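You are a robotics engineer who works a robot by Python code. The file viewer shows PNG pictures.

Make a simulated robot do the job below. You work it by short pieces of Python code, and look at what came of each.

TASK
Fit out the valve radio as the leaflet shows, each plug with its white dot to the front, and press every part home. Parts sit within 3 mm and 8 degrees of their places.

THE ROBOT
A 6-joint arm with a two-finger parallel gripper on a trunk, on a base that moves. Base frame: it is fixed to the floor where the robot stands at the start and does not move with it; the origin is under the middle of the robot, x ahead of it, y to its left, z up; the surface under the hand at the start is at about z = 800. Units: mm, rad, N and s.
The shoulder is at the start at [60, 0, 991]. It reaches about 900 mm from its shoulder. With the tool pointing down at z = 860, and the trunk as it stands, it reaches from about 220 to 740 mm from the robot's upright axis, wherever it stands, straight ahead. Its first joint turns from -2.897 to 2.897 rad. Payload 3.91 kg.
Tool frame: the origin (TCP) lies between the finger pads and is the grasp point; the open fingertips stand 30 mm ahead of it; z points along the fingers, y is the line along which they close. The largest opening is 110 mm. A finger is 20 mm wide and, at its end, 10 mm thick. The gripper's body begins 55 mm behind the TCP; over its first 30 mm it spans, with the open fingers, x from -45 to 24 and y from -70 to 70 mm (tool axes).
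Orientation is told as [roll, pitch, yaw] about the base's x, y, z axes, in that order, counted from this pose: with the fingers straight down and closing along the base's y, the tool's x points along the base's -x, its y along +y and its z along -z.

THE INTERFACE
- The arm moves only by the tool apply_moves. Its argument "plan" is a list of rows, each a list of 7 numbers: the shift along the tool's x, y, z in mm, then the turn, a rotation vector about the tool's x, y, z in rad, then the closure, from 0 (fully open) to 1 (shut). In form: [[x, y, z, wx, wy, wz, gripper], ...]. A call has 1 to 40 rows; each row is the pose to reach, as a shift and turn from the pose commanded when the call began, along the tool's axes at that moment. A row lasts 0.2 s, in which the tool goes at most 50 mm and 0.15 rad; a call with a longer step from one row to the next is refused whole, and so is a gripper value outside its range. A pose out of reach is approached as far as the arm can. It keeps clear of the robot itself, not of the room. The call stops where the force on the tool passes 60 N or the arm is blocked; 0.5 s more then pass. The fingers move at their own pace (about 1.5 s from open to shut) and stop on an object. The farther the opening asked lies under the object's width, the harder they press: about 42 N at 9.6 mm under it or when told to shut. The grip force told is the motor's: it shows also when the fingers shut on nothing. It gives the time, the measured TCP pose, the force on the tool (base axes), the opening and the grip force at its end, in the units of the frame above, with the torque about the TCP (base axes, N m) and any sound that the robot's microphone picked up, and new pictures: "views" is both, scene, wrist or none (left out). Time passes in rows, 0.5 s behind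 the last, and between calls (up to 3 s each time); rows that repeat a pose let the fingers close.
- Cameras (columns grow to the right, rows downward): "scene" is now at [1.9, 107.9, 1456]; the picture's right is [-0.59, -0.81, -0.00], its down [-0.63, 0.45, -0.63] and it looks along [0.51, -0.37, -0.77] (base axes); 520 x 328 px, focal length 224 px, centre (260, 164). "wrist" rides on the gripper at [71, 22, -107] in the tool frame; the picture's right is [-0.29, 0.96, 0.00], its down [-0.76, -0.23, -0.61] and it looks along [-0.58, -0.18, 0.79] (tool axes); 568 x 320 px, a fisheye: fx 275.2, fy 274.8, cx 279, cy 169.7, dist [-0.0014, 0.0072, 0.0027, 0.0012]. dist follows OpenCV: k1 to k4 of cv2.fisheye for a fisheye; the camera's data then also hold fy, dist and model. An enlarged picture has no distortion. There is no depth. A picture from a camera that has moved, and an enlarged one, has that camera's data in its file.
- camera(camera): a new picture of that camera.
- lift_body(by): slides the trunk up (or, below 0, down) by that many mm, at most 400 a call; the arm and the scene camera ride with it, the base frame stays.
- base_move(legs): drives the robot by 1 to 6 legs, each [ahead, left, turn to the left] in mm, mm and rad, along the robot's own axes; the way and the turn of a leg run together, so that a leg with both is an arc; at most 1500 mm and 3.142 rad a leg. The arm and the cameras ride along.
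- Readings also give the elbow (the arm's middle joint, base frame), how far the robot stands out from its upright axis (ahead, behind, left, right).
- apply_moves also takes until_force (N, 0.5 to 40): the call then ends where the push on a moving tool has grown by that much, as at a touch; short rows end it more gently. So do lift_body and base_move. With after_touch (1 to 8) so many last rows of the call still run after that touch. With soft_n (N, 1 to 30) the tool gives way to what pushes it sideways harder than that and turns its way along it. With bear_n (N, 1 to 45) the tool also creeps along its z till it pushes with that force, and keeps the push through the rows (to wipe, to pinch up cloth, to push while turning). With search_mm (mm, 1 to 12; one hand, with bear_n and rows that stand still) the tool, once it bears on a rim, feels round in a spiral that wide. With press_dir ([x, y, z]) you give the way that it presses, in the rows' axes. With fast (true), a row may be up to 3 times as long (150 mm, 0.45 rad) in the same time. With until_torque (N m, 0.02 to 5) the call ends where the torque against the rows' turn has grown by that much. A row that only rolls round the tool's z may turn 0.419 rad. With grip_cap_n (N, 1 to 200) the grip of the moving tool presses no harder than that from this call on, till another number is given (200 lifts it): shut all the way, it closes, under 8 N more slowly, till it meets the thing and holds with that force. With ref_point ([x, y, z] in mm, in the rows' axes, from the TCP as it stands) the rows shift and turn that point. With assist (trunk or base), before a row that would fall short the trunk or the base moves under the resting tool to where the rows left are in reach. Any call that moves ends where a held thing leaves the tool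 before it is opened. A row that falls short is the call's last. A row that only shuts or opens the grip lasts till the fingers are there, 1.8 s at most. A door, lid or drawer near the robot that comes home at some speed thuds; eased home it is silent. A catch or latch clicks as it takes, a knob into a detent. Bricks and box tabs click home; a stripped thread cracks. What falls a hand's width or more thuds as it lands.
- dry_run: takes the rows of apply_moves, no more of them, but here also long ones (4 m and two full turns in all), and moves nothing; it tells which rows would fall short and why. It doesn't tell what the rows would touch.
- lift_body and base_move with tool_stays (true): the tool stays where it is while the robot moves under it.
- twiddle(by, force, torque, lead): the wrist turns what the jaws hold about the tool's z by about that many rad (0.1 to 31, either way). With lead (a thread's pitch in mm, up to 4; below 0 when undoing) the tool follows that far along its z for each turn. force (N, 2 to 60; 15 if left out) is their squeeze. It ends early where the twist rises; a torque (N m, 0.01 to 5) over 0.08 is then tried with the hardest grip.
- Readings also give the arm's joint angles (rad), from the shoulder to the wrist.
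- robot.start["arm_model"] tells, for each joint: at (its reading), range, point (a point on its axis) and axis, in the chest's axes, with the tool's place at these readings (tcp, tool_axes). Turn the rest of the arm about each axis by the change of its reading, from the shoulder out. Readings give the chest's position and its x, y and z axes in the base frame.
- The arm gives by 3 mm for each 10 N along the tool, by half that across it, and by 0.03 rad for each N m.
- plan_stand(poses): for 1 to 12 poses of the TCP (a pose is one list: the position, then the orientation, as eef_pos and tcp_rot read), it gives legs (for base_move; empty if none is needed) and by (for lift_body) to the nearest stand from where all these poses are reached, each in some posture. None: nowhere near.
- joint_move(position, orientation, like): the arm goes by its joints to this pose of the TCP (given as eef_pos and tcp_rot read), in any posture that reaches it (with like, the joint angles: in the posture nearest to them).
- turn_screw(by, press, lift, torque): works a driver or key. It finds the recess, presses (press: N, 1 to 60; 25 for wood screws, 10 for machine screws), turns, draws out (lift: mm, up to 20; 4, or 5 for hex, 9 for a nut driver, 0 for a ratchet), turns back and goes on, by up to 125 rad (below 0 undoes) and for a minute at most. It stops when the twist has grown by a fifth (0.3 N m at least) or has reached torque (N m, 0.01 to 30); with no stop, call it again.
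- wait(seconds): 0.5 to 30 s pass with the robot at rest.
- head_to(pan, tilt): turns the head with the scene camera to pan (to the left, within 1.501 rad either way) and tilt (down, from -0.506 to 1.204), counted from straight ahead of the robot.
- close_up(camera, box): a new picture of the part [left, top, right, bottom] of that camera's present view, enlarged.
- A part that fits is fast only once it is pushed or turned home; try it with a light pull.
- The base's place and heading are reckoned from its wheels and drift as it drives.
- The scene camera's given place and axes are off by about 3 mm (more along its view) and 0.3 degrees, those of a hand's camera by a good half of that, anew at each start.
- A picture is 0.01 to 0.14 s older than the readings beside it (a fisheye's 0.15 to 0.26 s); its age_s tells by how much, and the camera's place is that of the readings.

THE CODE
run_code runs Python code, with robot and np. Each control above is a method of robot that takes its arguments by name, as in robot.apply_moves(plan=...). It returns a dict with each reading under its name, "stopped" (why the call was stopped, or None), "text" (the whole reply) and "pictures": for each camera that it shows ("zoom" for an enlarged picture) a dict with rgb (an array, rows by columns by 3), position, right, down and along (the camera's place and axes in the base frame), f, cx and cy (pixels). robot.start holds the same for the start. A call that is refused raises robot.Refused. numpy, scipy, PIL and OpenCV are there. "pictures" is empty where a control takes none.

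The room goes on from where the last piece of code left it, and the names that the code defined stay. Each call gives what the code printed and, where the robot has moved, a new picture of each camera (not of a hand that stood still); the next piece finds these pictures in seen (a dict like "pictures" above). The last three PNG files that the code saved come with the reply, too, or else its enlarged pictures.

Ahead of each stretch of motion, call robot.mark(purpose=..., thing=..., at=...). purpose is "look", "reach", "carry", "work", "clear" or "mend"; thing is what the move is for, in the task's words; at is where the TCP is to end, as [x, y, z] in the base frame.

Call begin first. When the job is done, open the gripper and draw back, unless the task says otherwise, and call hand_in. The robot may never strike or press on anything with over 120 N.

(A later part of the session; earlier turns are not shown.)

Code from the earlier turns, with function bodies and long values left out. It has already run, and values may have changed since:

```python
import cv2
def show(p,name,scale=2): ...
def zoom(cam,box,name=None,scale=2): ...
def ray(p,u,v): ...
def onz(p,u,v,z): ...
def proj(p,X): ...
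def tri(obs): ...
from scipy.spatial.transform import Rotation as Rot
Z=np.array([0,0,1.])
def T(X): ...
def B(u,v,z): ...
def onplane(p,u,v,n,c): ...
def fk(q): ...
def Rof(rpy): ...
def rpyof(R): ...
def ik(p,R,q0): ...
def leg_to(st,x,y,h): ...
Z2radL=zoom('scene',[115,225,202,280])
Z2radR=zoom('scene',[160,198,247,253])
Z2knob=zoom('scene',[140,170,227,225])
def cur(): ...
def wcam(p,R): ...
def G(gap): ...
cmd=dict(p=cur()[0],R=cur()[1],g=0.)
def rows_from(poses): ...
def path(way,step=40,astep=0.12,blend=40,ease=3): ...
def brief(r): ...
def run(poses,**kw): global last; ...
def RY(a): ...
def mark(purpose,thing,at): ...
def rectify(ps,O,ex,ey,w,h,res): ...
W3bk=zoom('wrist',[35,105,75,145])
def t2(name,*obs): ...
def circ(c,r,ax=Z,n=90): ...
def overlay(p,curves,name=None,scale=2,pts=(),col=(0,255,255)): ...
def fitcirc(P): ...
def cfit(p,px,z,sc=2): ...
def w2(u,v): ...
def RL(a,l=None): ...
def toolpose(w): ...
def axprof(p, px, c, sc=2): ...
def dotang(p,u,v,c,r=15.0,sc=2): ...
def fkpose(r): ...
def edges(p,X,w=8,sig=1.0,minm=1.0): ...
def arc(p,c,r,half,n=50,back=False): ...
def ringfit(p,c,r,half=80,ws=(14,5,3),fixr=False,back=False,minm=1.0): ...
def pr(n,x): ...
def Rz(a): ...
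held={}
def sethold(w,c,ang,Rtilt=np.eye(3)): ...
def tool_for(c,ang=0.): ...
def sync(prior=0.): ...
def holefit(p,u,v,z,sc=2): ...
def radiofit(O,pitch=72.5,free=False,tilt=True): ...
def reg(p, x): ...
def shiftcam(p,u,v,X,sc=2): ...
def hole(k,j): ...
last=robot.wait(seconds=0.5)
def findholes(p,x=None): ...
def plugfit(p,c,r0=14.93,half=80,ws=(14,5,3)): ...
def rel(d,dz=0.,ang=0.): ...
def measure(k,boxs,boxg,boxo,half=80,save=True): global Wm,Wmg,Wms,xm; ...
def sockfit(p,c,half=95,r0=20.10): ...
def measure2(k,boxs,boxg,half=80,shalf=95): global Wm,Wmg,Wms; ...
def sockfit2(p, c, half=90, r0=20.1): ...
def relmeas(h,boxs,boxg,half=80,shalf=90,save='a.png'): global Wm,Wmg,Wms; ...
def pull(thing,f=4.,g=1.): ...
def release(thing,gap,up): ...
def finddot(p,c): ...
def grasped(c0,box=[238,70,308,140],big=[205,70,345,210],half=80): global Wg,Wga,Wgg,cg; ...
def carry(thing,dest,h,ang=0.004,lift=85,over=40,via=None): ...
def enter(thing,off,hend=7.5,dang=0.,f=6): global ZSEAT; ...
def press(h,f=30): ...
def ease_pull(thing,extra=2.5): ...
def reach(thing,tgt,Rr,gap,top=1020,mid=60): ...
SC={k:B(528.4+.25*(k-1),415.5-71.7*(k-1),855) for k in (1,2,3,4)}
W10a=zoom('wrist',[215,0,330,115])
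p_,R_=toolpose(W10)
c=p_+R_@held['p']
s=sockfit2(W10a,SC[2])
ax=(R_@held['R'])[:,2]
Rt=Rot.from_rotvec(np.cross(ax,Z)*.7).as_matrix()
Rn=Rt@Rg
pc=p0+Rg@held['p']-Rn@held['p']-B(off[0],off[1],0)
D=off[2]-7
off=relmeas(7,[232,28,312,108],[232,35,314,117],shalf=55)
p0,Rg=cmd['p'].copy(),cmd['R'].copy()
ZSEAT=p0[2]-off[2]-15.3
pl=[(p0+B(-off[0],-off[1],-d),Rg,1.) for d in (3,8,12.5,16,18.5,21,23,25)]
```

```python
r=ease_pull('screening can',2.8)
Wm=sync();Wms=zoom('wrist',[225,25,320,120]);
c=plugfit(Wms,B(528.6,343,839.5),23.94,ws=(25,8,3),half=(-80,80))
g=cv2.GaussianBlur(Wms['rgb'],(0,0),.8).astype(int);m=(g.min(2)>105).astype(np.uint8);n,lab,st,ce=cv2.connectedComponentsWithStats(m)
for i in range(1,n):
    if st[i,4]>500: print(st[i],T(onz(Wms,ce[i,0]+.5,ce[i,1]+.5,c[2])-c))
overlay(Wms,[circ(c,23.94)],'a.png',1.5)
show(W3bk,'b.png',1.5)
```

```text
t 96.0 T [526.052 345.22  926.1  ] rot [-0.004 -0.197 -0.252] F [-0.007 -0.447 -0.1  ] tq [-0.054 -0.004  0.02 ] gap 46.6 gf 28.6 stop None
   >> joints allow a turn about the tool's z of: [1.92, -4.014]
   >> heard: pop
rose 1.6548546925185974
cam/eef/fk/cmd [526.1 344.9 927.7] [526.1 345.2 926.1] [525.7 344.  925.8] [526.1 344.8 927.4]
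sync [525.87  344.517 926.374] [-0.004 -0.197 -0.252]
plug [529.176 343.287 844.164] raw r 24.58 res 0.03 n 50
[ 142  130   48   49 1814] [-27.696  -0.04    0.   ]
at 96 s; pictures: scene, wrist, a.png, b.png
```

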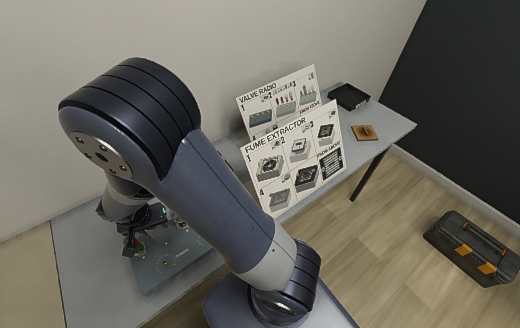

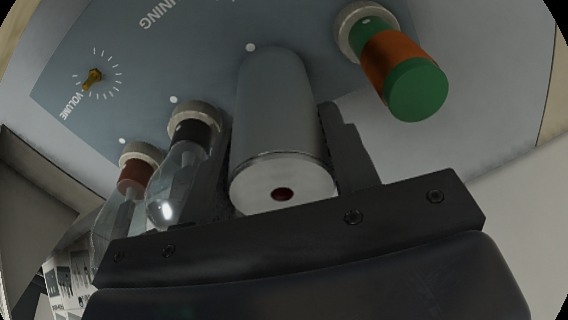

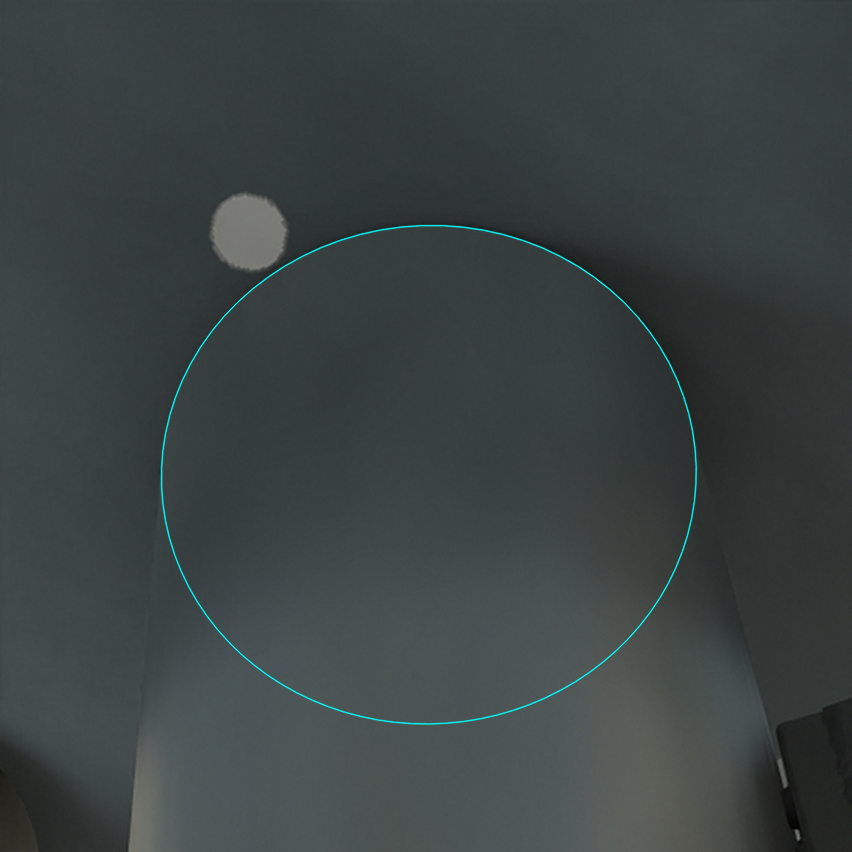

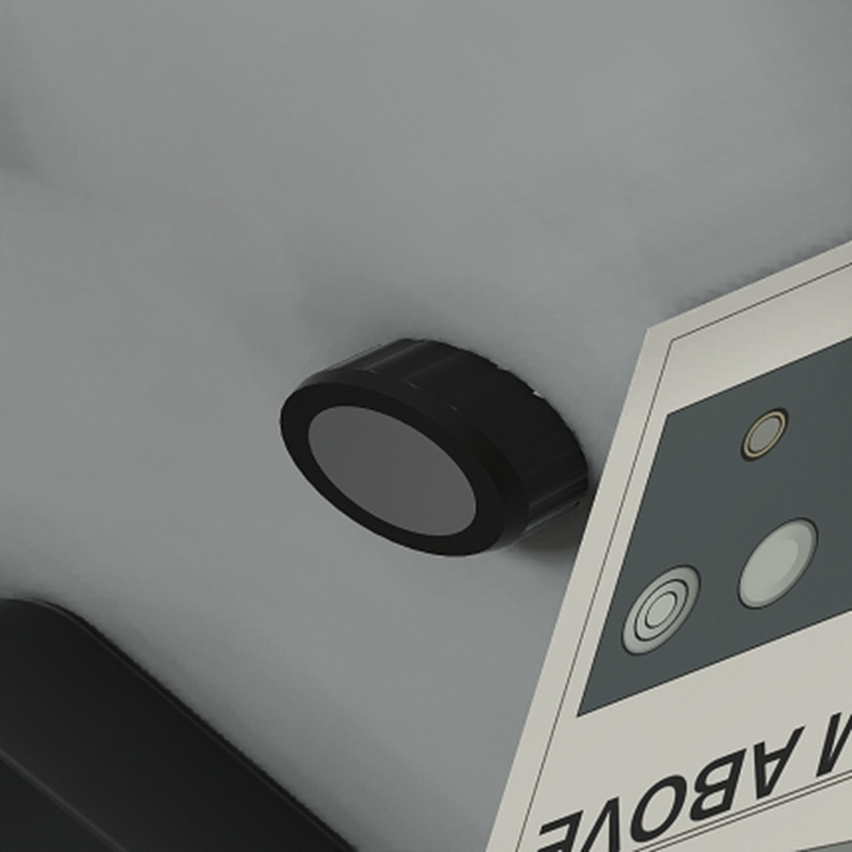

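```python
p_,R_=toolpose(Wm);held['p']=R_.T@(c-p_);print(held['p'])
p0,Rg=cmd['p'].copy(),cmd['R'].copy()
mark('mend','screening can',p0+Z*36)
r=run([(p0+Z*d,Rg,1.) for d in (4,12,22,31,35,36)],grip_cap_n=200)
sync(2)
off=relmeas(25,[232,28,312,108],[230,38,316,124],shalf=55)
```

```text
[13.144 -0.625 82.582]
t 97.4 T [526.475 343.648 963.7  ] rot [-0.007 -0.197 -0.253] F [-0.891  0.237 -0.3  ] tq [ 0.035 -0.027 -0.01 ] gap 46.5 gf 41.1 stop None
   >> joints allow a turn about the tool's z of: [1.92, -4.014]
cam/eef/fk/cmd [525.5 345.1 962.8] [526.5 343.6 963.7] [525.7 343.8 962.8] [525.9 344.5 962.4]
sync [525.855 344.212 962.82 ] [-0.005 -0.197 -0.251]
plug [528.772 343.218 878.467] raw r 23.83 res 0.03 n 47
in hand [13.007 -0.696 83.426]
sock [528.708 343.423 854.772] raw r 20.10 res 0.02 n 50
OFF [ 0.064 -0.205 23.695]
at 97 s; pictures: scene, wrist, a.png
```

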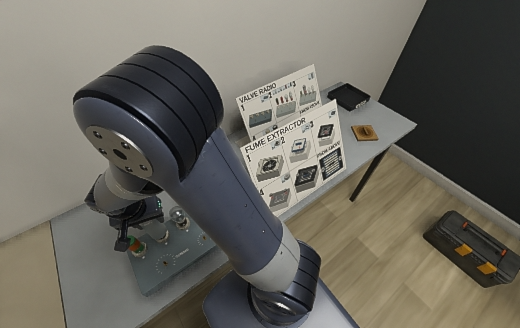

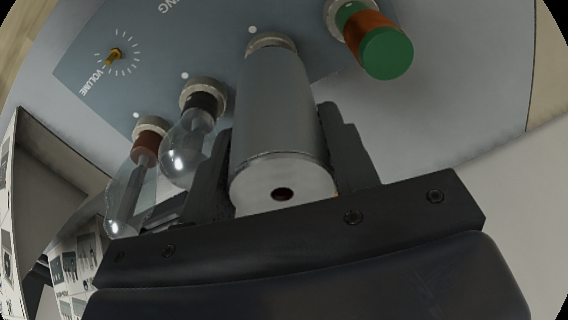

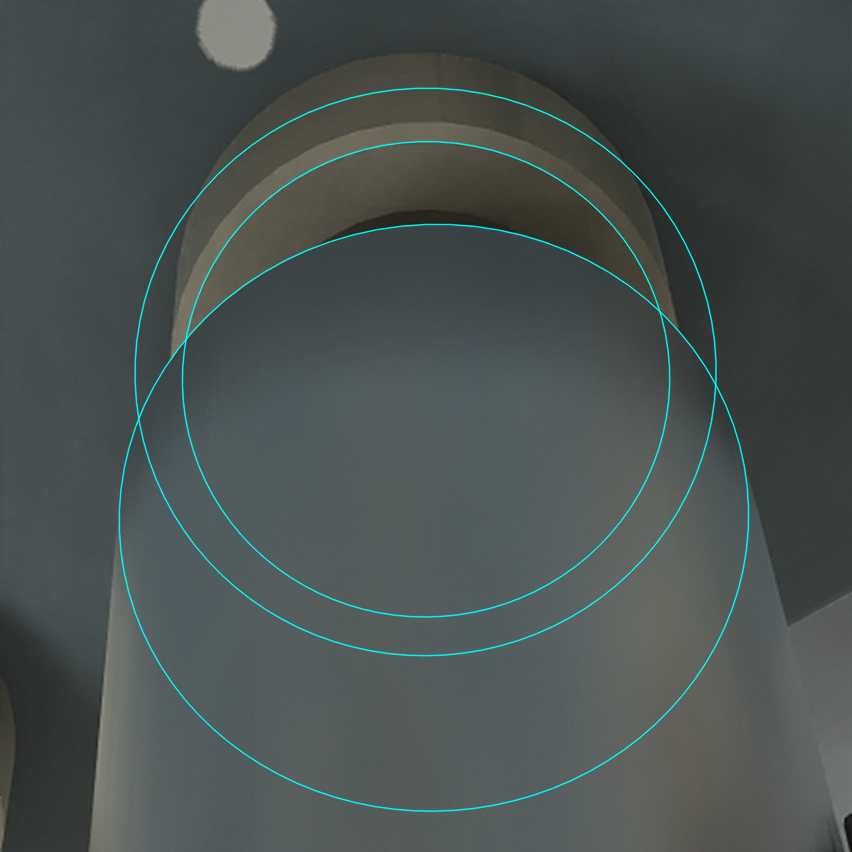

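```python
p0,Rg=cmd['p'].copy(),cmd['R'].copy();ZSEAT=p0[2]-off[2]-15.3
Rn=Rof([-.001,-.195,rpyof(Rg)[2]]);pc=p0+Rg@held['p']-Rn@held['p']-B(off[0],off[1],0)
mark('mend','screening can',pc-Z*(off[2]+15.3))
pl=[(pc-Z*d,Rn,1.) for d in (4,9,14,19,22.5,25.5,28,30)]
r=run(pl,until_force=6);print('z above seat',(fkpose(last)[0][2]+cur()[0][2])/2-ZSEAT)
if not r['stopped'] and abs(r['ft_force'][2])<4:
    r=press(9.5,20)
Wms=zoom('wrist',[225,25,320,120],'a.png',1.5)
```

```text
t 99.4 T [525.934 343.388 934.   ] rot [ 0.003 -0.192 -0.254] F [0.497 0.35  0.5  ] tq [-0.004  0.031 -0.01 ] gap 46.5 gf 41.6 stop None
   >> joints allow a turn about the tool's z of: [1.92, -4.014]
z above seat 9.51935838983377
t 101.9 T [524.78  343.943 924.1  ] rot [-0.003 -0.197 -0.251] F [-2.995 -2.772  1.4  ] tq [-0.005 -0.036 -0.01 ] gap 46.5 gf 41.5 stop stopped in row 10: the force on the tool changed by as much as was asked; the commanded pose now lies on the row's line, as far along as the tool got
   >> joints allow a turn about the tool's z of: [1.92, -4.014]
   >> heard: snap
   >> stopped in row 10: the force on the tool changed by as much as was asked; the commanded pose now lies on the row's line, as far along as the tool got
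z above seat -0.22811782954931914
at 102 s; pictures: scene, wrist, a.png
```

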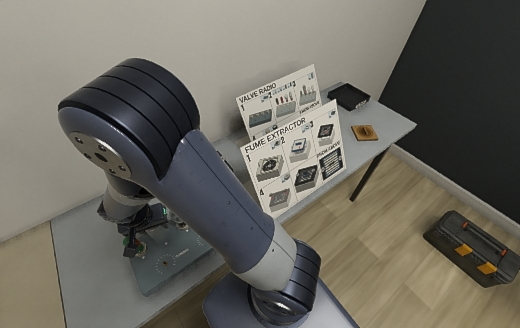

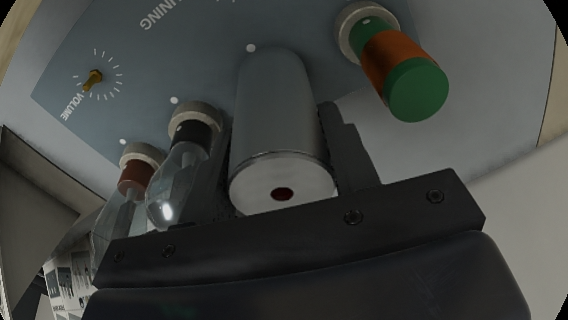

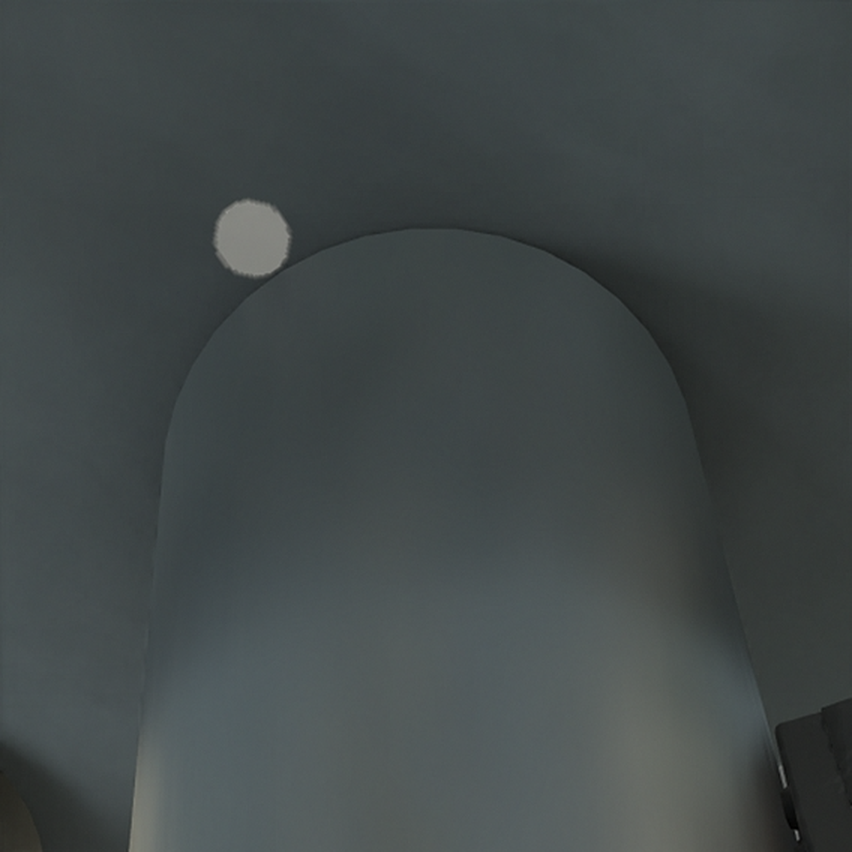

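```python
def pull(thing,f=3.,g=1.,ds=(.5,1.,1.4,1.8,2.1)):
    sync();p0=cmd['p'].copy();Rg=cmd['R'].copy();z0=fkpose(last)[0][2]
    mark('work',thing,p0)
    r=run([(p0+Z*d,Rg,g) for d in ds],until_force=f)
    print('rose',fkpose(last)[0][2]-z0);return r
r=pull('screening can',3.)
Wms=zoom('wrist',[225,25,320,120],'a.png',1.5)
```

```text
cam/eef/fk/cmd [524.9 343.5 924.3] [524.8 343.9 924.1] [525.3 343.  923.1] [524.8 343.9 924.1]
sync [525.057 343.369 923.653] [-0.001 -0.198 -0.252]
t 102.9 T [524.736 344.033 924.1  ] rot [-0.003 -0.197 -0.251] F [-1.963 -2.609  2.1  ] tq [ 0.026 -0.076  0.01 ] gap 46.5 gf 41.0 stop stopped in row 3: the force on the tool changed by as much as was asked; the commanded pose now lies on the row's line, as far along as the tool got
   >> joints allow a turn about the tool's z of: [1.92, -4.014]
   >> stopped in row 3: the force on the tool changed by as much as was asked; the commanded pose now lies on the row's line, as far along as the tool got
rose 0.11998931065352281
at 103 s; pictures: scene, wrist, a.png
```

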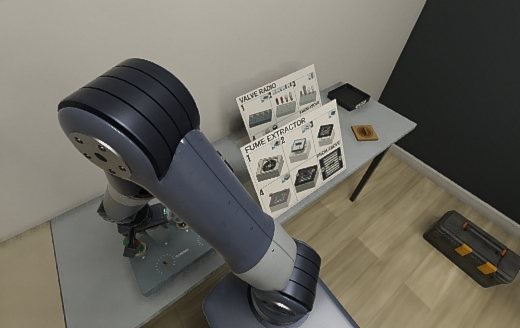

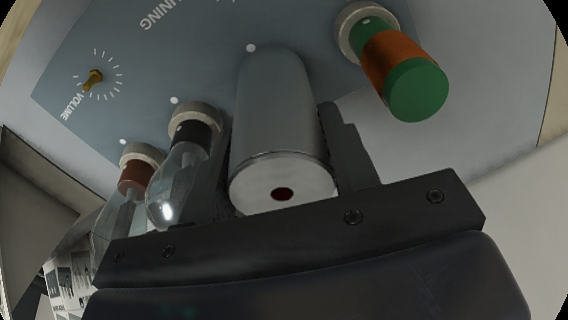

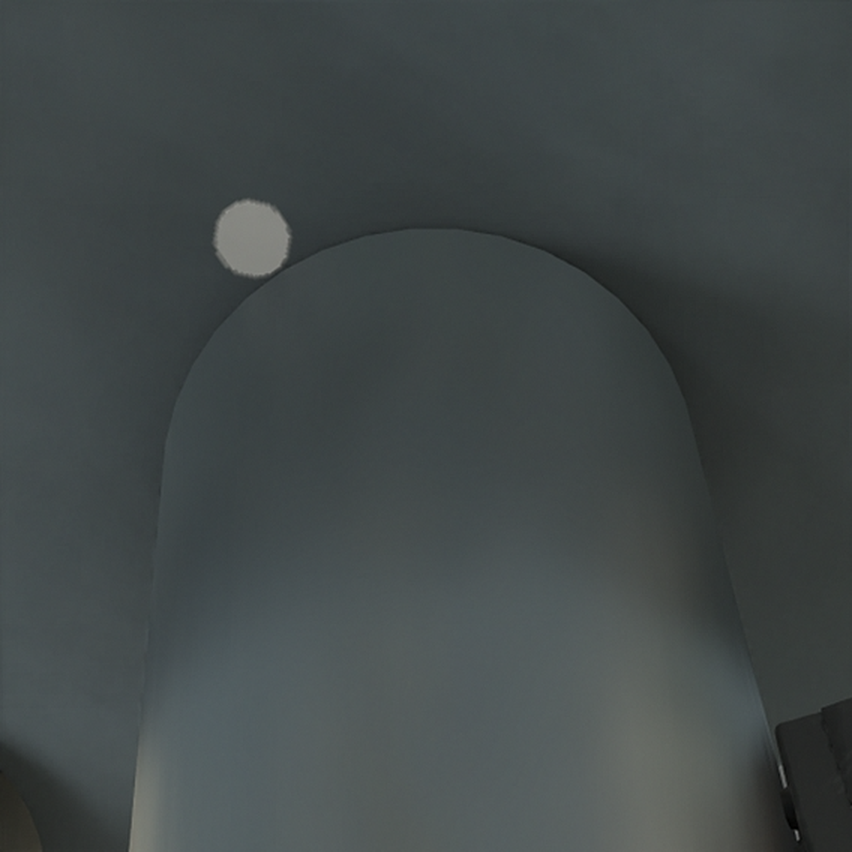

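```python
print(cfit(Z2knob,[(493,335),(482,365),(445,383),(415,374),(404,358)],800.5))
r=release('screening can',56,68)
if not r['stopped']:
    Rk=RL(-1.4);kc=B(663.5,248,800.5)
    tk=kc+Z*35-(Rk[:,2]*[1,1,0])*22.5;print(T(tk))
    r=reach('cream volume knob',tk+Z*6,Rk,48,top=992,mid=60)
    W9=sync()
    W9a=zoom('wrist',[215,60,345,190],'a.png',1.5)
    p_,R_=toolpose(W9)
    x=ringfit(W9a,kc,13,ws=(20,8,3));pr('bottom',x);print(R_.T@(x[0]-p_))
```

```text
(array([664.454, 248.142]), np.float64(14.017111552480817), np.float64(0.25779190107199434))
cam/eef/fk/cmd [524.8 343.4 924.3] [524.7 344.  924.1] [525.3 342.9 923.2] [524.7 344.  924.1]
sync [525.035 343.338 923.714] [-0.001 -0.198 -0.252]
t 105.0 T [526.038 344.326 994.2  ] rot [-0.003 -0.197 -0.251] F [-0.13  0.27 -0.9 ] tq [-0.009  0.018  0.   ] gap 55.8 gf 0.1 stop None
   >> joints allow a turn about the tool's z of: [1.92, -3.84]
[662.74  252.405 835.5  ]
cam/eef/fk/cmd [525.5 344.3 993.5] [526.  344.3 994.2] [525.8 343.5 993.3] [525.  343.3 991.7]
sync [525.403 343.633 992.653] [-0.001 -0.197 -0.252]
18 every row is in reach
t 109.4 T [662.701 252.596 838.   ] rot [-0.005 -0.196 -1.395] F [-0.364 -0.397  0.1  ] tq [0.001 0.045 0.   ] gap 49.7 gf 0.2 stop None
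   >> joints allow a turn about the tool's z of: [1.047, -4.887]
cam/eef/fk/cmd [662.9 253.3 839.3] [662.7 252.6 838. ] [663.3 252.9 838.7] [662.7 252.4 841.5]
sync [663.015 252.92  838.685] [-0.004 -0.196 -1.393]
bottom [659.275 245.377 800.5  ] r 14.16 res 0.04 n 50
[ 0.573 -4.788 39.507]
at 109 s; pictures: scene, wrist, a.png
```

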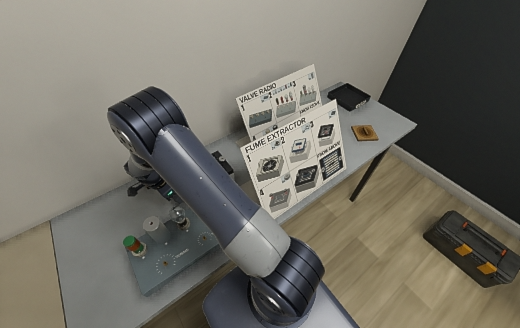

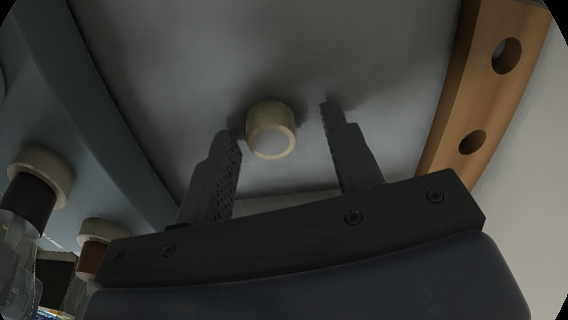

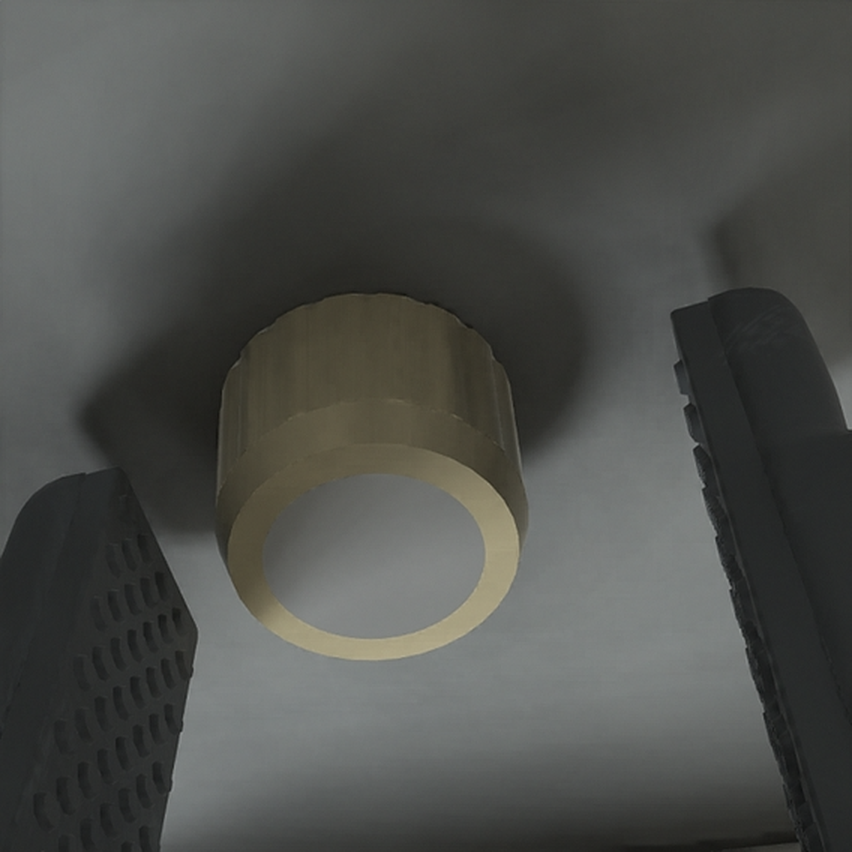

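```python
for px in [(120,467),(198,635)]:
    X=onplane(W9a,px[0]/1.5,px[1]/1.5,R_[:,1],R_[:,1]@p_-25.45);print(px,R_.T@(X-p_))
kb=x[0]
for z in (821,822,823,824):
    y=ringfit(W9a,kb*[1,1,0]+Z*z,9.3,half=175,ws=(14,6,3));pr('inlay',y)
```

```text
(120, 467) [  8.346 -25.45   27.205]
(198, 635) [-10.93  -25.45   27.257]
inlay [659.304 245.687 821.   ] r 9.88 res 0.01 n 50
inlay [659.392 246.606 822.   ] r 9.79 res 0.01 n 50
inlay [659.804 245.76  823.   ] r 10.82 res 0.12 n 23
inlay [659.767 245.355 824.   ] r 9.46 res 0.13 n 26
at 109 s; pictures: none, as the robot has not moved
```

```python
p0,Rg=cmd['p'].copy(),cmd['R'].copy()
sh=Rg@np.array([-1.,-4.2,0]);sh[2]=0;t=p0+sh-Z*6.3
mark('reach','cream volume knob',t)
r=run([(p0+sh*.8-Z*3,Rg,G(44)),(t,Rg,G(40)),(t,Rg,G(36)),(t,Rg,1.)])
Wg=sync(2);Wgg=zoom('wrist',[230,88,322,180]);p_,R_=toolpose(Wg)
x=ringfit(Wgg,kb,14.16,half=50,ws=(20,8,3));pr('bottom',x);print(R_.T@(x[0]-p_))
y=ringfit(Wgg,x[0]+Z*20.3,9.9,half=175,ws=(14,6,3));pr('inlay',y);print(R_.T@(y[0]-p_))
overlay(Wgg,[circ(x[0],x[1]),circ(y[0],y[1])],'a.png',1.5);
```

```text
t 110.9 T [658.015 250.342 834.2  ] rot [-0.006 -0.199 -1.394] F [-0.14 -0.4  -0.7 ] tq [-0.009  0.018  0.01 ] gap 26.3 gf 42.1 stop None
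   >> mean force: [0.19, -0.17, -0.01]
   >> joints allow a turn about the tool's z of: [1.047, -4.887]
cam/eef/fk/cmd [659.4 252.4 833.6] [658.  250.3 834.2] [659.1 250.3 832.9] [659.1 251.2 832.4]
sync [658.938 250.942 833.068] [-0.005 -0.197 -1.393]
bottom [659.815 246.43  800.5  ] r 13.98 res 0.05 n 50
[ 0.748 -0.417 33.605]
inlay [659.842 246.515 820.8  ] r 9.85 res 0.01 n 50
[-3.19 -0.49 13.69]
at 111 s; pictures: scene, wrist, a.png
```

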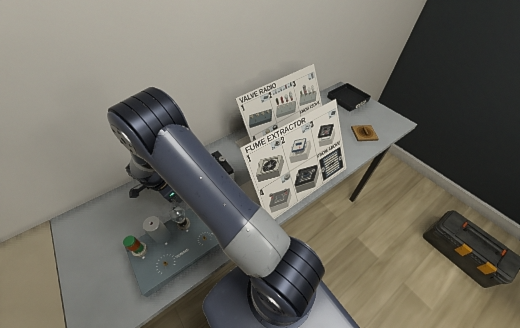

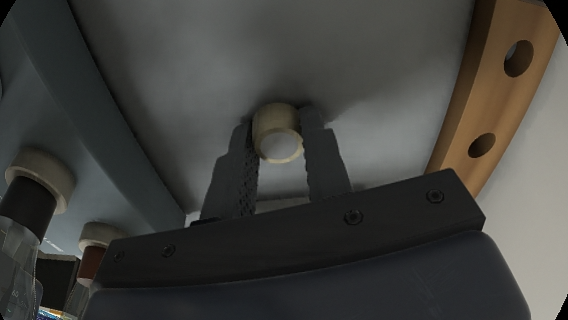

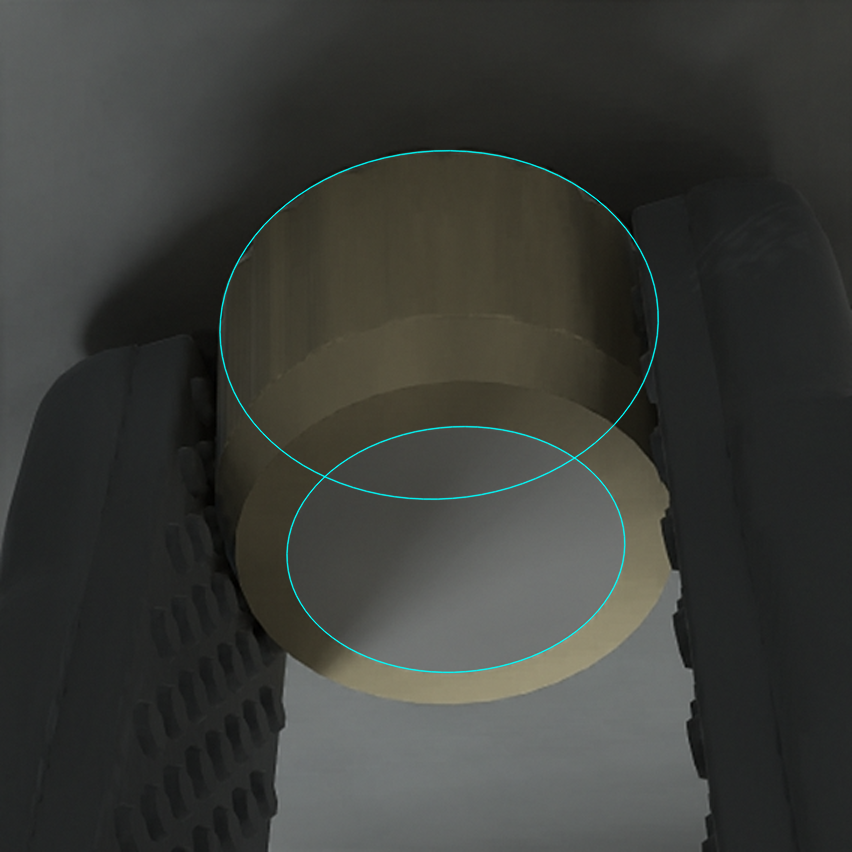

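```python
sethold(Wg,x[0],0.);KH=20.3;KR=9.85
SPV=B(444.1,238.3,857.5)
p1,R1=tool_for(SPV+Z*27,1.25);p0,Rg=cmd['p'].copy(),cmd['R'].copy()
mark('carry','cream volume knob',p1-Z*40)
pl=path([(p0+Z*190,Rg,1.),(p1+Z*106,R1,1.),(p1+Z*5,R1,1.)],blend=60,ease=3)+[(p1+Z*d,R1,1.) for d in (2,.7,.2,0)]
t=robot.dry_run(plan=rows_from(pl))['text'];print(len(pl),t)
for p,R,g in pl: print(T(p+R@held['p']).round(0),T(p+R@np.array([71,22,-107.])).round(0))
assert 'every row' in t
r=run(pl)
W11=sync(2)
W11a=zoom('wrist',[225,50,325,150],'a.png',2)
W11g=zoom('wrist',[230,88,322,180])
Z11=zoom('scene',[170,215,230,253],'b.png',2)
```

```text
held [ 0.748 -0.417 33.605]
22 every row is in reach
[659. 245. 813.] [665. 344. 937.]
[659. 245. 840.] [665. 344. 964.]
[659. 245. 879.] [ 665.  344. 1003.]
[659. 245. 919.] [ 665.  344. 1043.]
[655. 245. 958.] [ 658.  344. 1082.]
[635. 244. 982.] [ 627.  343. 1106.]
[615. 243. 989.] [ 595.  340. 1113.]
[595. 242. 990.] [ 563.  336. 1114.]
[574. 242. 990.] [ 532.  331. 1114.]
[554. 241. 990.] [ 501.  325. 1114.]
[533. 240. 990.] [ 471.  318. 1114.]
[513. 240. 990.] [ 442.  309. 1114.]
[492. 239. 990.] [ 413.  300. 1114.]
[471. 239. 985.] [ 386.  289. 1109.]
[451. 238. 968.] [ 360.  279. 1092.]
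[444. 238. 929.] [ 352.  275. 1053.]
[444. 238. 903.] [ 352.  275. 1027.]
[444. 238. 890.] [ 352.  275. 1013.]
[444. 238. 886.] [ 352.  275. 1010.]
[444. 238. 885.] [ 352.  275. 1009.]
[444. 238. 885.] [ 352.  275. 1008.]
[444. 238. 884.] [ 352.  275. 1008.]
t 115.5 T [436.975 241.569 918.2  ] rot [-0.005 -0.202 -0.15 ] F [ 0.437 -0.678  0.4  ] tq [ 0.013 -0.005 -0.03 ] gap 26.2 gf 42.6 stop None
   >> joints allow a turn about the tool's z of: [2.094, -3.84]
cam/eef/fk/cmd [436.3 241.2 919.3] [437.  241.6 918.2] [436.9 241.1 917.6] [438.3 239.7 917.6]
sync [437.295 240.746 917.97 ] [-0.005 -0.201 -0.146]
at 116 s; pictures: scene, wrist, a.png, b.png
```

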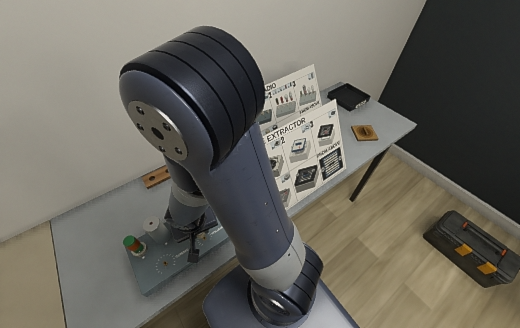

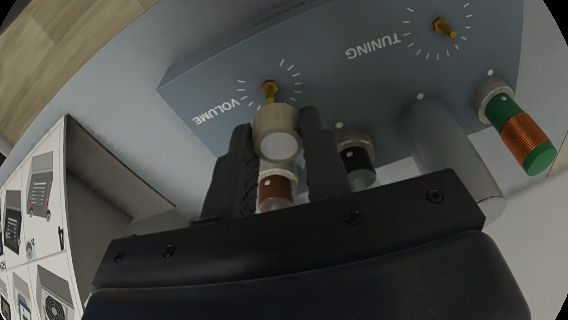

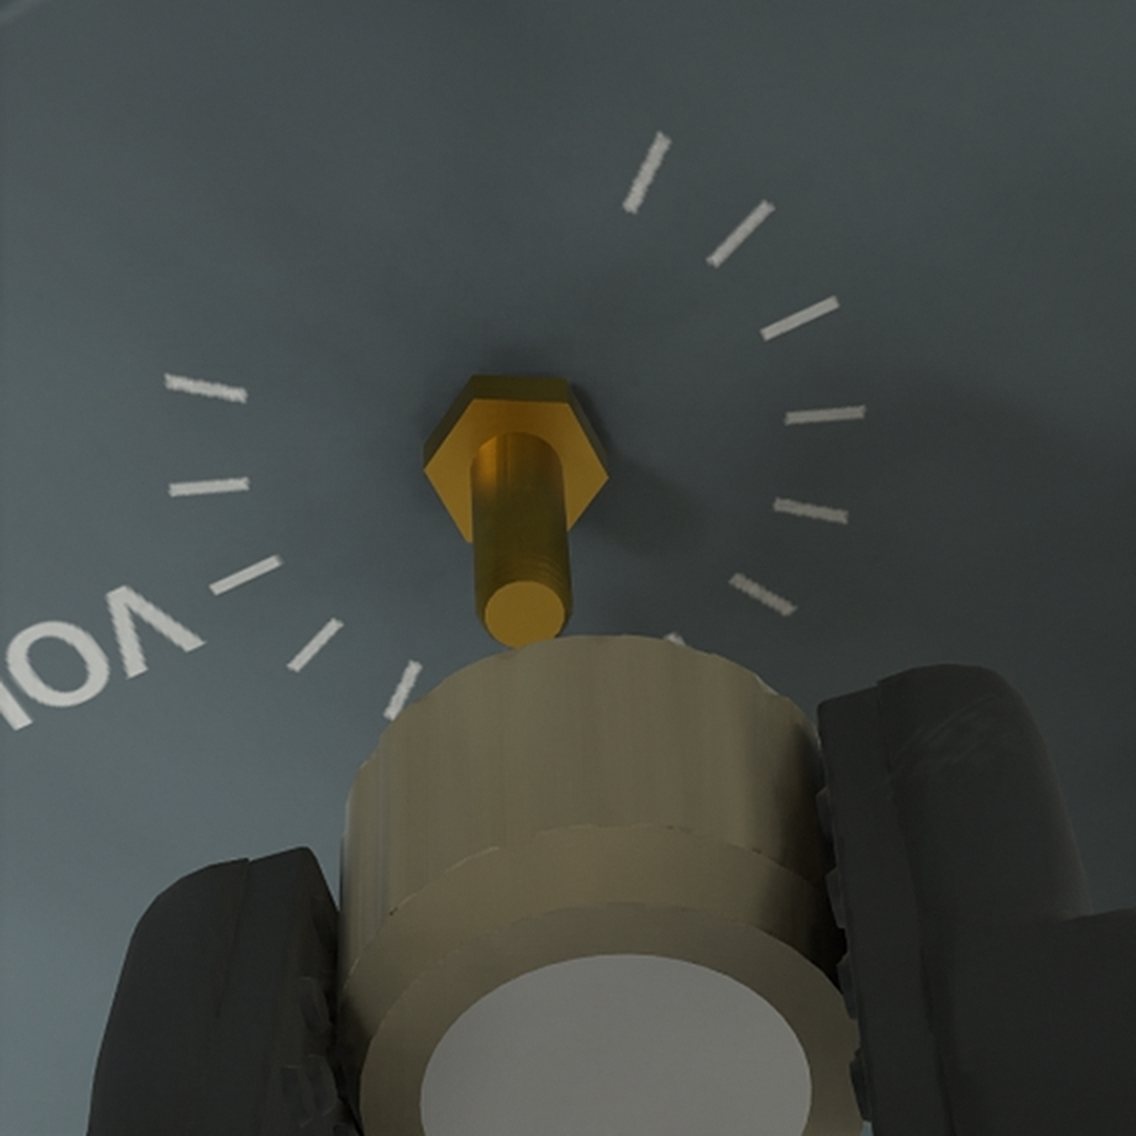

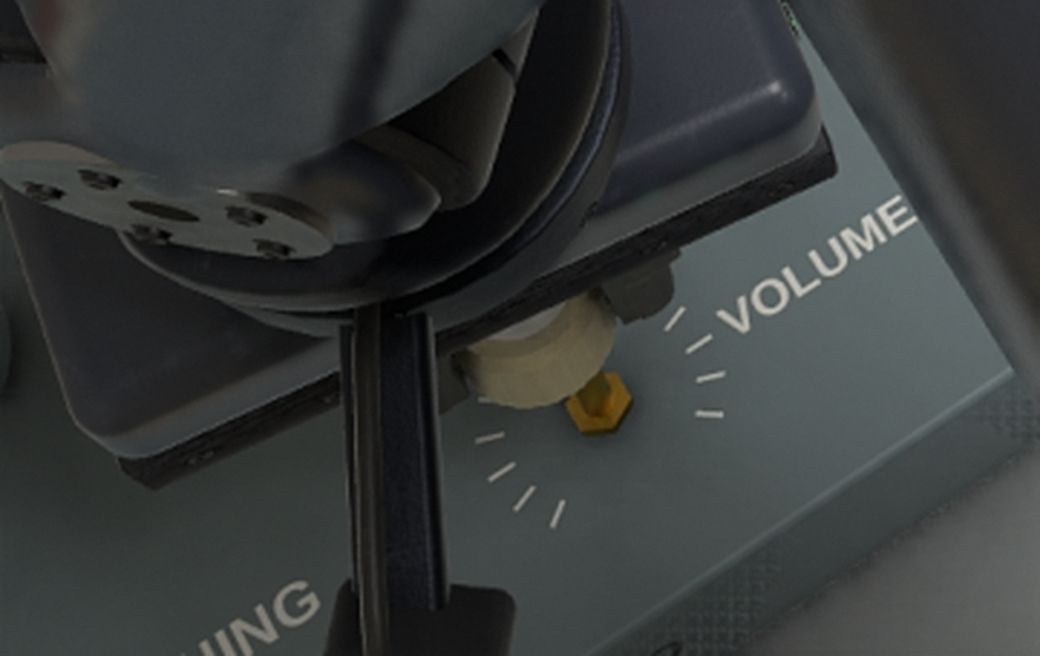

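```python
def ticks(p,c,rmin=15,rmax=30):
    g=cv2.GaussianBlur(p['rgb'],(0,0),.8).astype(float);bg=cv2.medianBlur(p['rgb'],31).astype(float)
    m=((g[...,0]-bg[...,0]>30)&(g[...,2]-bg[...,2]>18)).astype(np.uint8);n,lab,st,ce=cv2.connectedComponentsWithStats(m);P=[]
    for i in range(1,n):
        if st[i,4]<25: continue
        yy,xx=np.nonzero(lab==i);Q=np.array([onz(p,a+.5,b+.5,c[2]) for a,b in zip(xx,yy)])[:,:2];m0=Q.mean(0)
        w,vv=np.linalg.eigh(np.cov(Q.T));L=np.sqrt(12*w[1]);d=m0-c[:2];rr=np.linalg.norm(d)
        if rmin<rr<rmax and 4.4<L<6 and np.sqrt(12*w[0])<1.6 and abs(vv[:,1]@d)/rr>.95: P.append(m0)
    cc,r,sd=fitcirc(P);print('ticks',len(P),T(np.r_[cc,c[2]]),'r %.2f sd %.2f'%(r,sd));return np.r_[cc,c[2]],r
a,ra=ticks(W11a,SPV*[1,1,0]+Z*840)
W11t=zoom('wrist',[395,0,485,70]);b,rb=ticks(W11t,B(443.5,369,840));print('dist',np.linalg.norm(a-b))
W11s=zoom('wrist',[465,70,530,135]);s=sockfit2(W11s,B(528.2,415,855),half=70)
for z in (857,858,859): print(T(onz(W11a,524/2,615/2,z)))
print('nut',[T(onz(W11a,516/2,473/2,z)) for z in (842,843)])
p_,R_=toolpose(W11);kb=p_+R_@held['p'];ax=(R_@held['R'])[:,2];print('knob pred',T(kb),T(ax))
y=plugfit(W11g,kb+ax*KH,KR,half=175);print(T(y-ax*KH))
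a2,_=ticks(Z2radR,B(445.4,238.4,838.5));b2,_=ticks(Z2radL,B(445.4,369.4,838.5));print(np.linalg.norm(a2-b2))
overlay(W11s,[circ(s,20.1),circ(s,15)],'a.png',1);
```

```text
ticks 11 [443.798 235.572 840.   ] r 20.71 sd 0.05
ticks 14 [442.85  366.869 840.   ] r 26.73 sd 0.03
dist 131.30141790084812
sock [528.225 415.97  854.881] raw r 19.97 res 0.03 n 49
[444.966 235.024 857.   ]
[444.343 235.297 858.   ]
[443.719 235.571 859.   ]
nut [array([444.191, 235.365, 842.   ]), array([443.628, 235.612, 843.   ])]
knob pred [442.132 239.843 886.239] [-0.003 -0.003  1.   ]
plug [441.954 239.884 906.656] raw r 9.86 res 0.02 n 50
[442.005 239.936 886.356]
ticks 1 [231.804 114.016 838.5  ] r 258.33 sd 0.00
ticks 13 [446.32  369.594 838.5  ] r 26.75 sd 0.10
333.67246733887106
at 116 s; pictures: a.png
```

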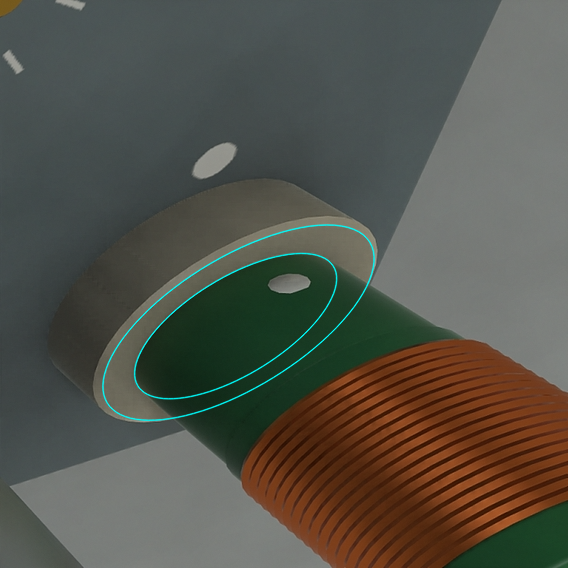

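```python
off=T(y-ax*KH-a);off[2]-=18.9
p0,Rg=cmd['p'].copy(),cmd['R'].copy();D=off[2]-4
pl=[(p0+B(-off[0]*k,-off[1]*k,-d),Rg,1.) for k,d in ((.5,4),(1,12),(1,D-4),(1,D-1),(1,D-.2),(1,D))]
r=run(pl)
def knobmeas(sp,rt,box,boxg):
    global Wk,Wka,Wkg
    Wk=sync(2);Wka=zoom('wrist',box);Wkg=zoom('wrist',boxg)
    a,ra=ticks(Wka,sp*[1,1,0]+Z*840,rt-6,rt+6);o=Wk['position'];a=o+(a-o)*rt/ra;print('spindle foot',T(a))
    p_,R_=toolpose(Wk);kb=p_+R_@held['p'];ax=(R_@held['R'])[:,2]
    y=plugfit(Wkg,kb+ax*KH,KR,half=175)-ax*KH;print('slip',T(y-kb))
    off=T(y-a);print('OFF (z over chassis)',off)
    overlay(Wka,[circ(a,rt),circ(y+ax*KH,KR)],'a.png',1.5);return off
off=knobmeas(SPV,20.71,[215,55,335,175],[230,88,322,180])
```

```text
t 116.8 T [437.918 238.916 893.8  ] rot [-0.005 -0.202 -0.15 ] F [ 0.451  0.217 -0.1  ] tq [-0.008  0.04  -0.01 ] gap 26.2 gf 41.8 stop None
   >> joints allow a turn about the tool's z of: [1.92, -4.014]
cam/eef/fk/cmd [438.3 238.4 894.9] [437.9 238.9 893.8] [439.1 237.2 893.8] [439.1 236.4 894.5]
sync [438.773 237.408 894.233] [-0.004 -0.202 -0.148]
ticks 7 [444.042 235.936 840.   ] r 20.69 sd 0.05
spindle foot [444.131 235.899 839.86 ]
plug [443.964 237.021 882.239] raw r 9.86 res 0.02 n 50
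slip [-0.114  0.085  0.109]
OFF (z over chassis) [-0.109  1.194 22.08 ]
at 117 s; pictures: scene, wrist, a.png
```

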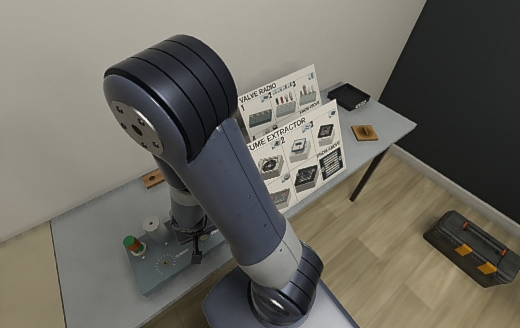

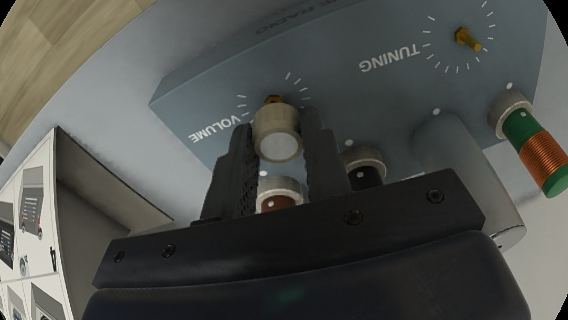

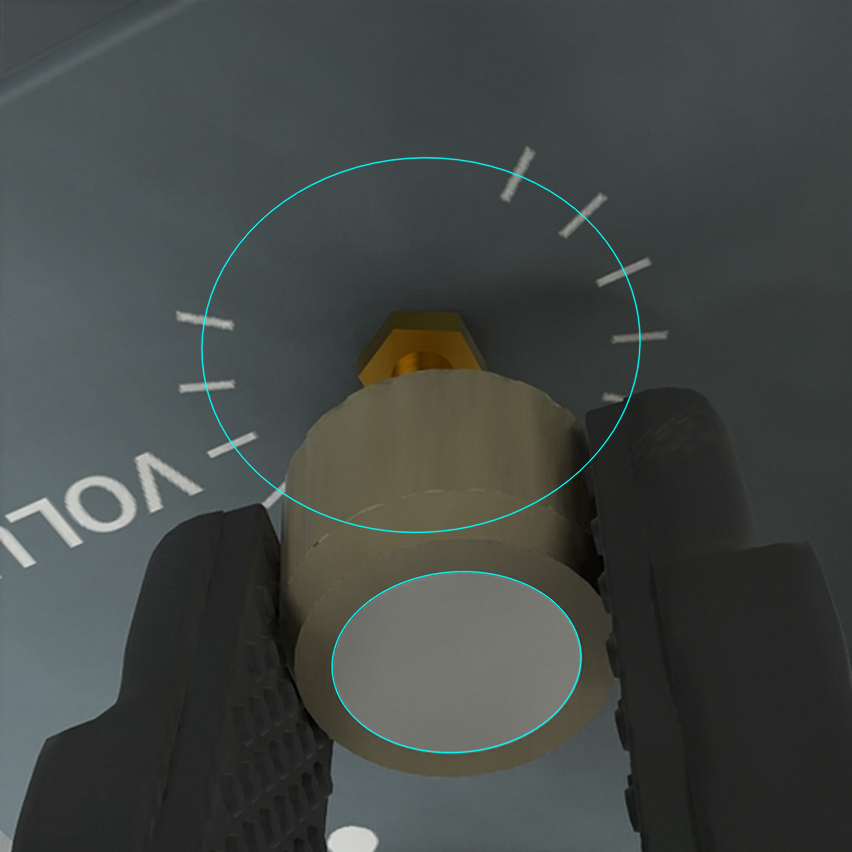

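```python
r=enter('cream volume knob',off-[0,0,3],hend=10)
if not r['stopped'] and abs(r['ft_force'][2])<4:
    r=press(12,24)
off=knobmeas(SPV,20.71,[215,62,335,182],[230,88,326,184])
```

```text
t 118.3 T [437.744 236.28  891.2  ] rot [-0.004 -0.201 -0.15 ] F [-1.534  2.036  2.2  ] tq [0.031 0.004 0.   ] gap 26.2 gf 42.2 stop stopped in row 5: the force on the tool changed by as much as was asked; the commanded pose now lies on the row's line, as far along as the tool got
   >> joints allow a turn about the tool's z of: [1.92, -4.189]
   >> stopped in row 5: the force on the tool changed by as much as was asked; the commanded pose now lies on the row's line, as far along as the tool got
z above seat 16.064478365869036
cam/eef/fk/cmd [438.2 236.5 891.4] [437.7 236.3 891.2] [439.  236.2 891.2] [437.7 236.3 891.2]
sync [438.254 236.296 891.251] [-0.003 -0.202 -0.15 ]
ticks 7 [444.426 236.101 840.   ] r 20.68 sd 0.08
spindle foot [444.541 236.057 839.824]
plug [443.774 235.264 879.002] raw r 9.88 res 0.02 n 50
slip [-0.237  0.183  0.348]
OFF (z over chassis) [-0.732 -0.733 18.878]
at 118 s; pictures: scene, wrist, a.png
```

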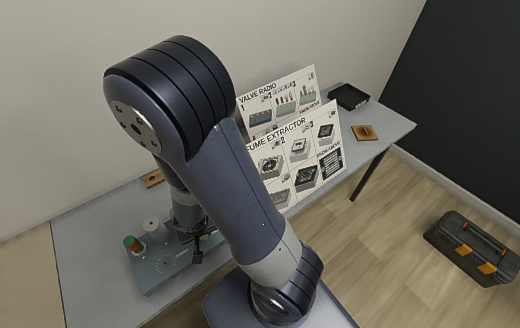

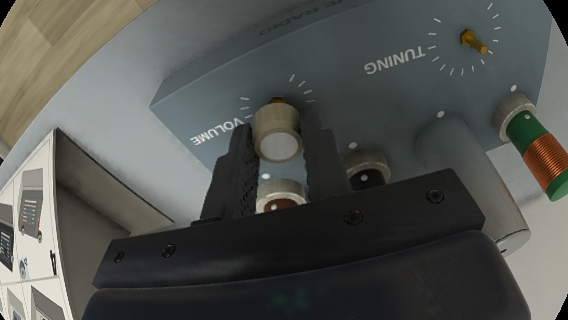

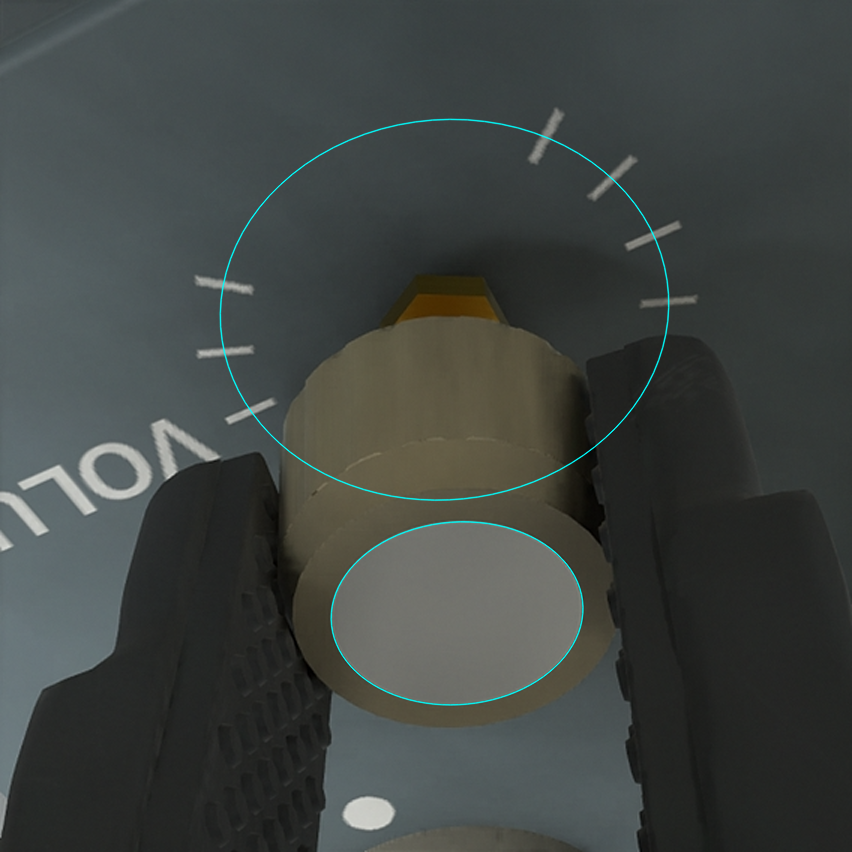

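```python
p0,Rg=cmd['p'].copy(),cmd['R'].copy()
pl=[(p0+B(.55,.9,-d),Rg,1.) for d in (-.8,-.6,.8,2.5,4.5,6)]
r=run(pl,until_force=6)
off=knobmeas(SPV,20.71,[215,62,335,182],[230,88,326,184])
```

```text
t 119.8 T [438.745 237.427 890.   ] rot [-0.006 -0.2   -0.148] F [-1.468  0.515 -0.1  ] tq [0.01  0.071 0.03 ] gap 26.2 gf 42.2 stop stopped in row 5: the force on the tool changed by as much as was asked; the commanded pose now lies on the row's line, as far along as the tool got
   >> joints allow a turn about the tool's z of: [1.92, -4.189]
   >> stopped in row 5: the force on the tool changed by as much as was asked; the commanded pose now lies on the row's line, as far along as the tool got
cam/eef/fk/cmd [439.2 237.7 891.4] [438.7 237.4 890. ] [438.5 237.  890.4] [438.7 237.4 890. ]
sync [438.741 237.318 890.358] [-0.006 -0.2   -0.148]
ticks 7 [445.296 236.19  840.   ] r 20.77 sd 0.06
spindle foot [445.023 236.299 840.418]
plug [444.8   236.374 878.874] raw r 9.88 res 0.01 n 50
slip [-0.189  0.155  0.297]
OFF (z over chassis) [-0.211  0.119 18.155]
at 120 s; pictures: scene, wrist, a.png
```

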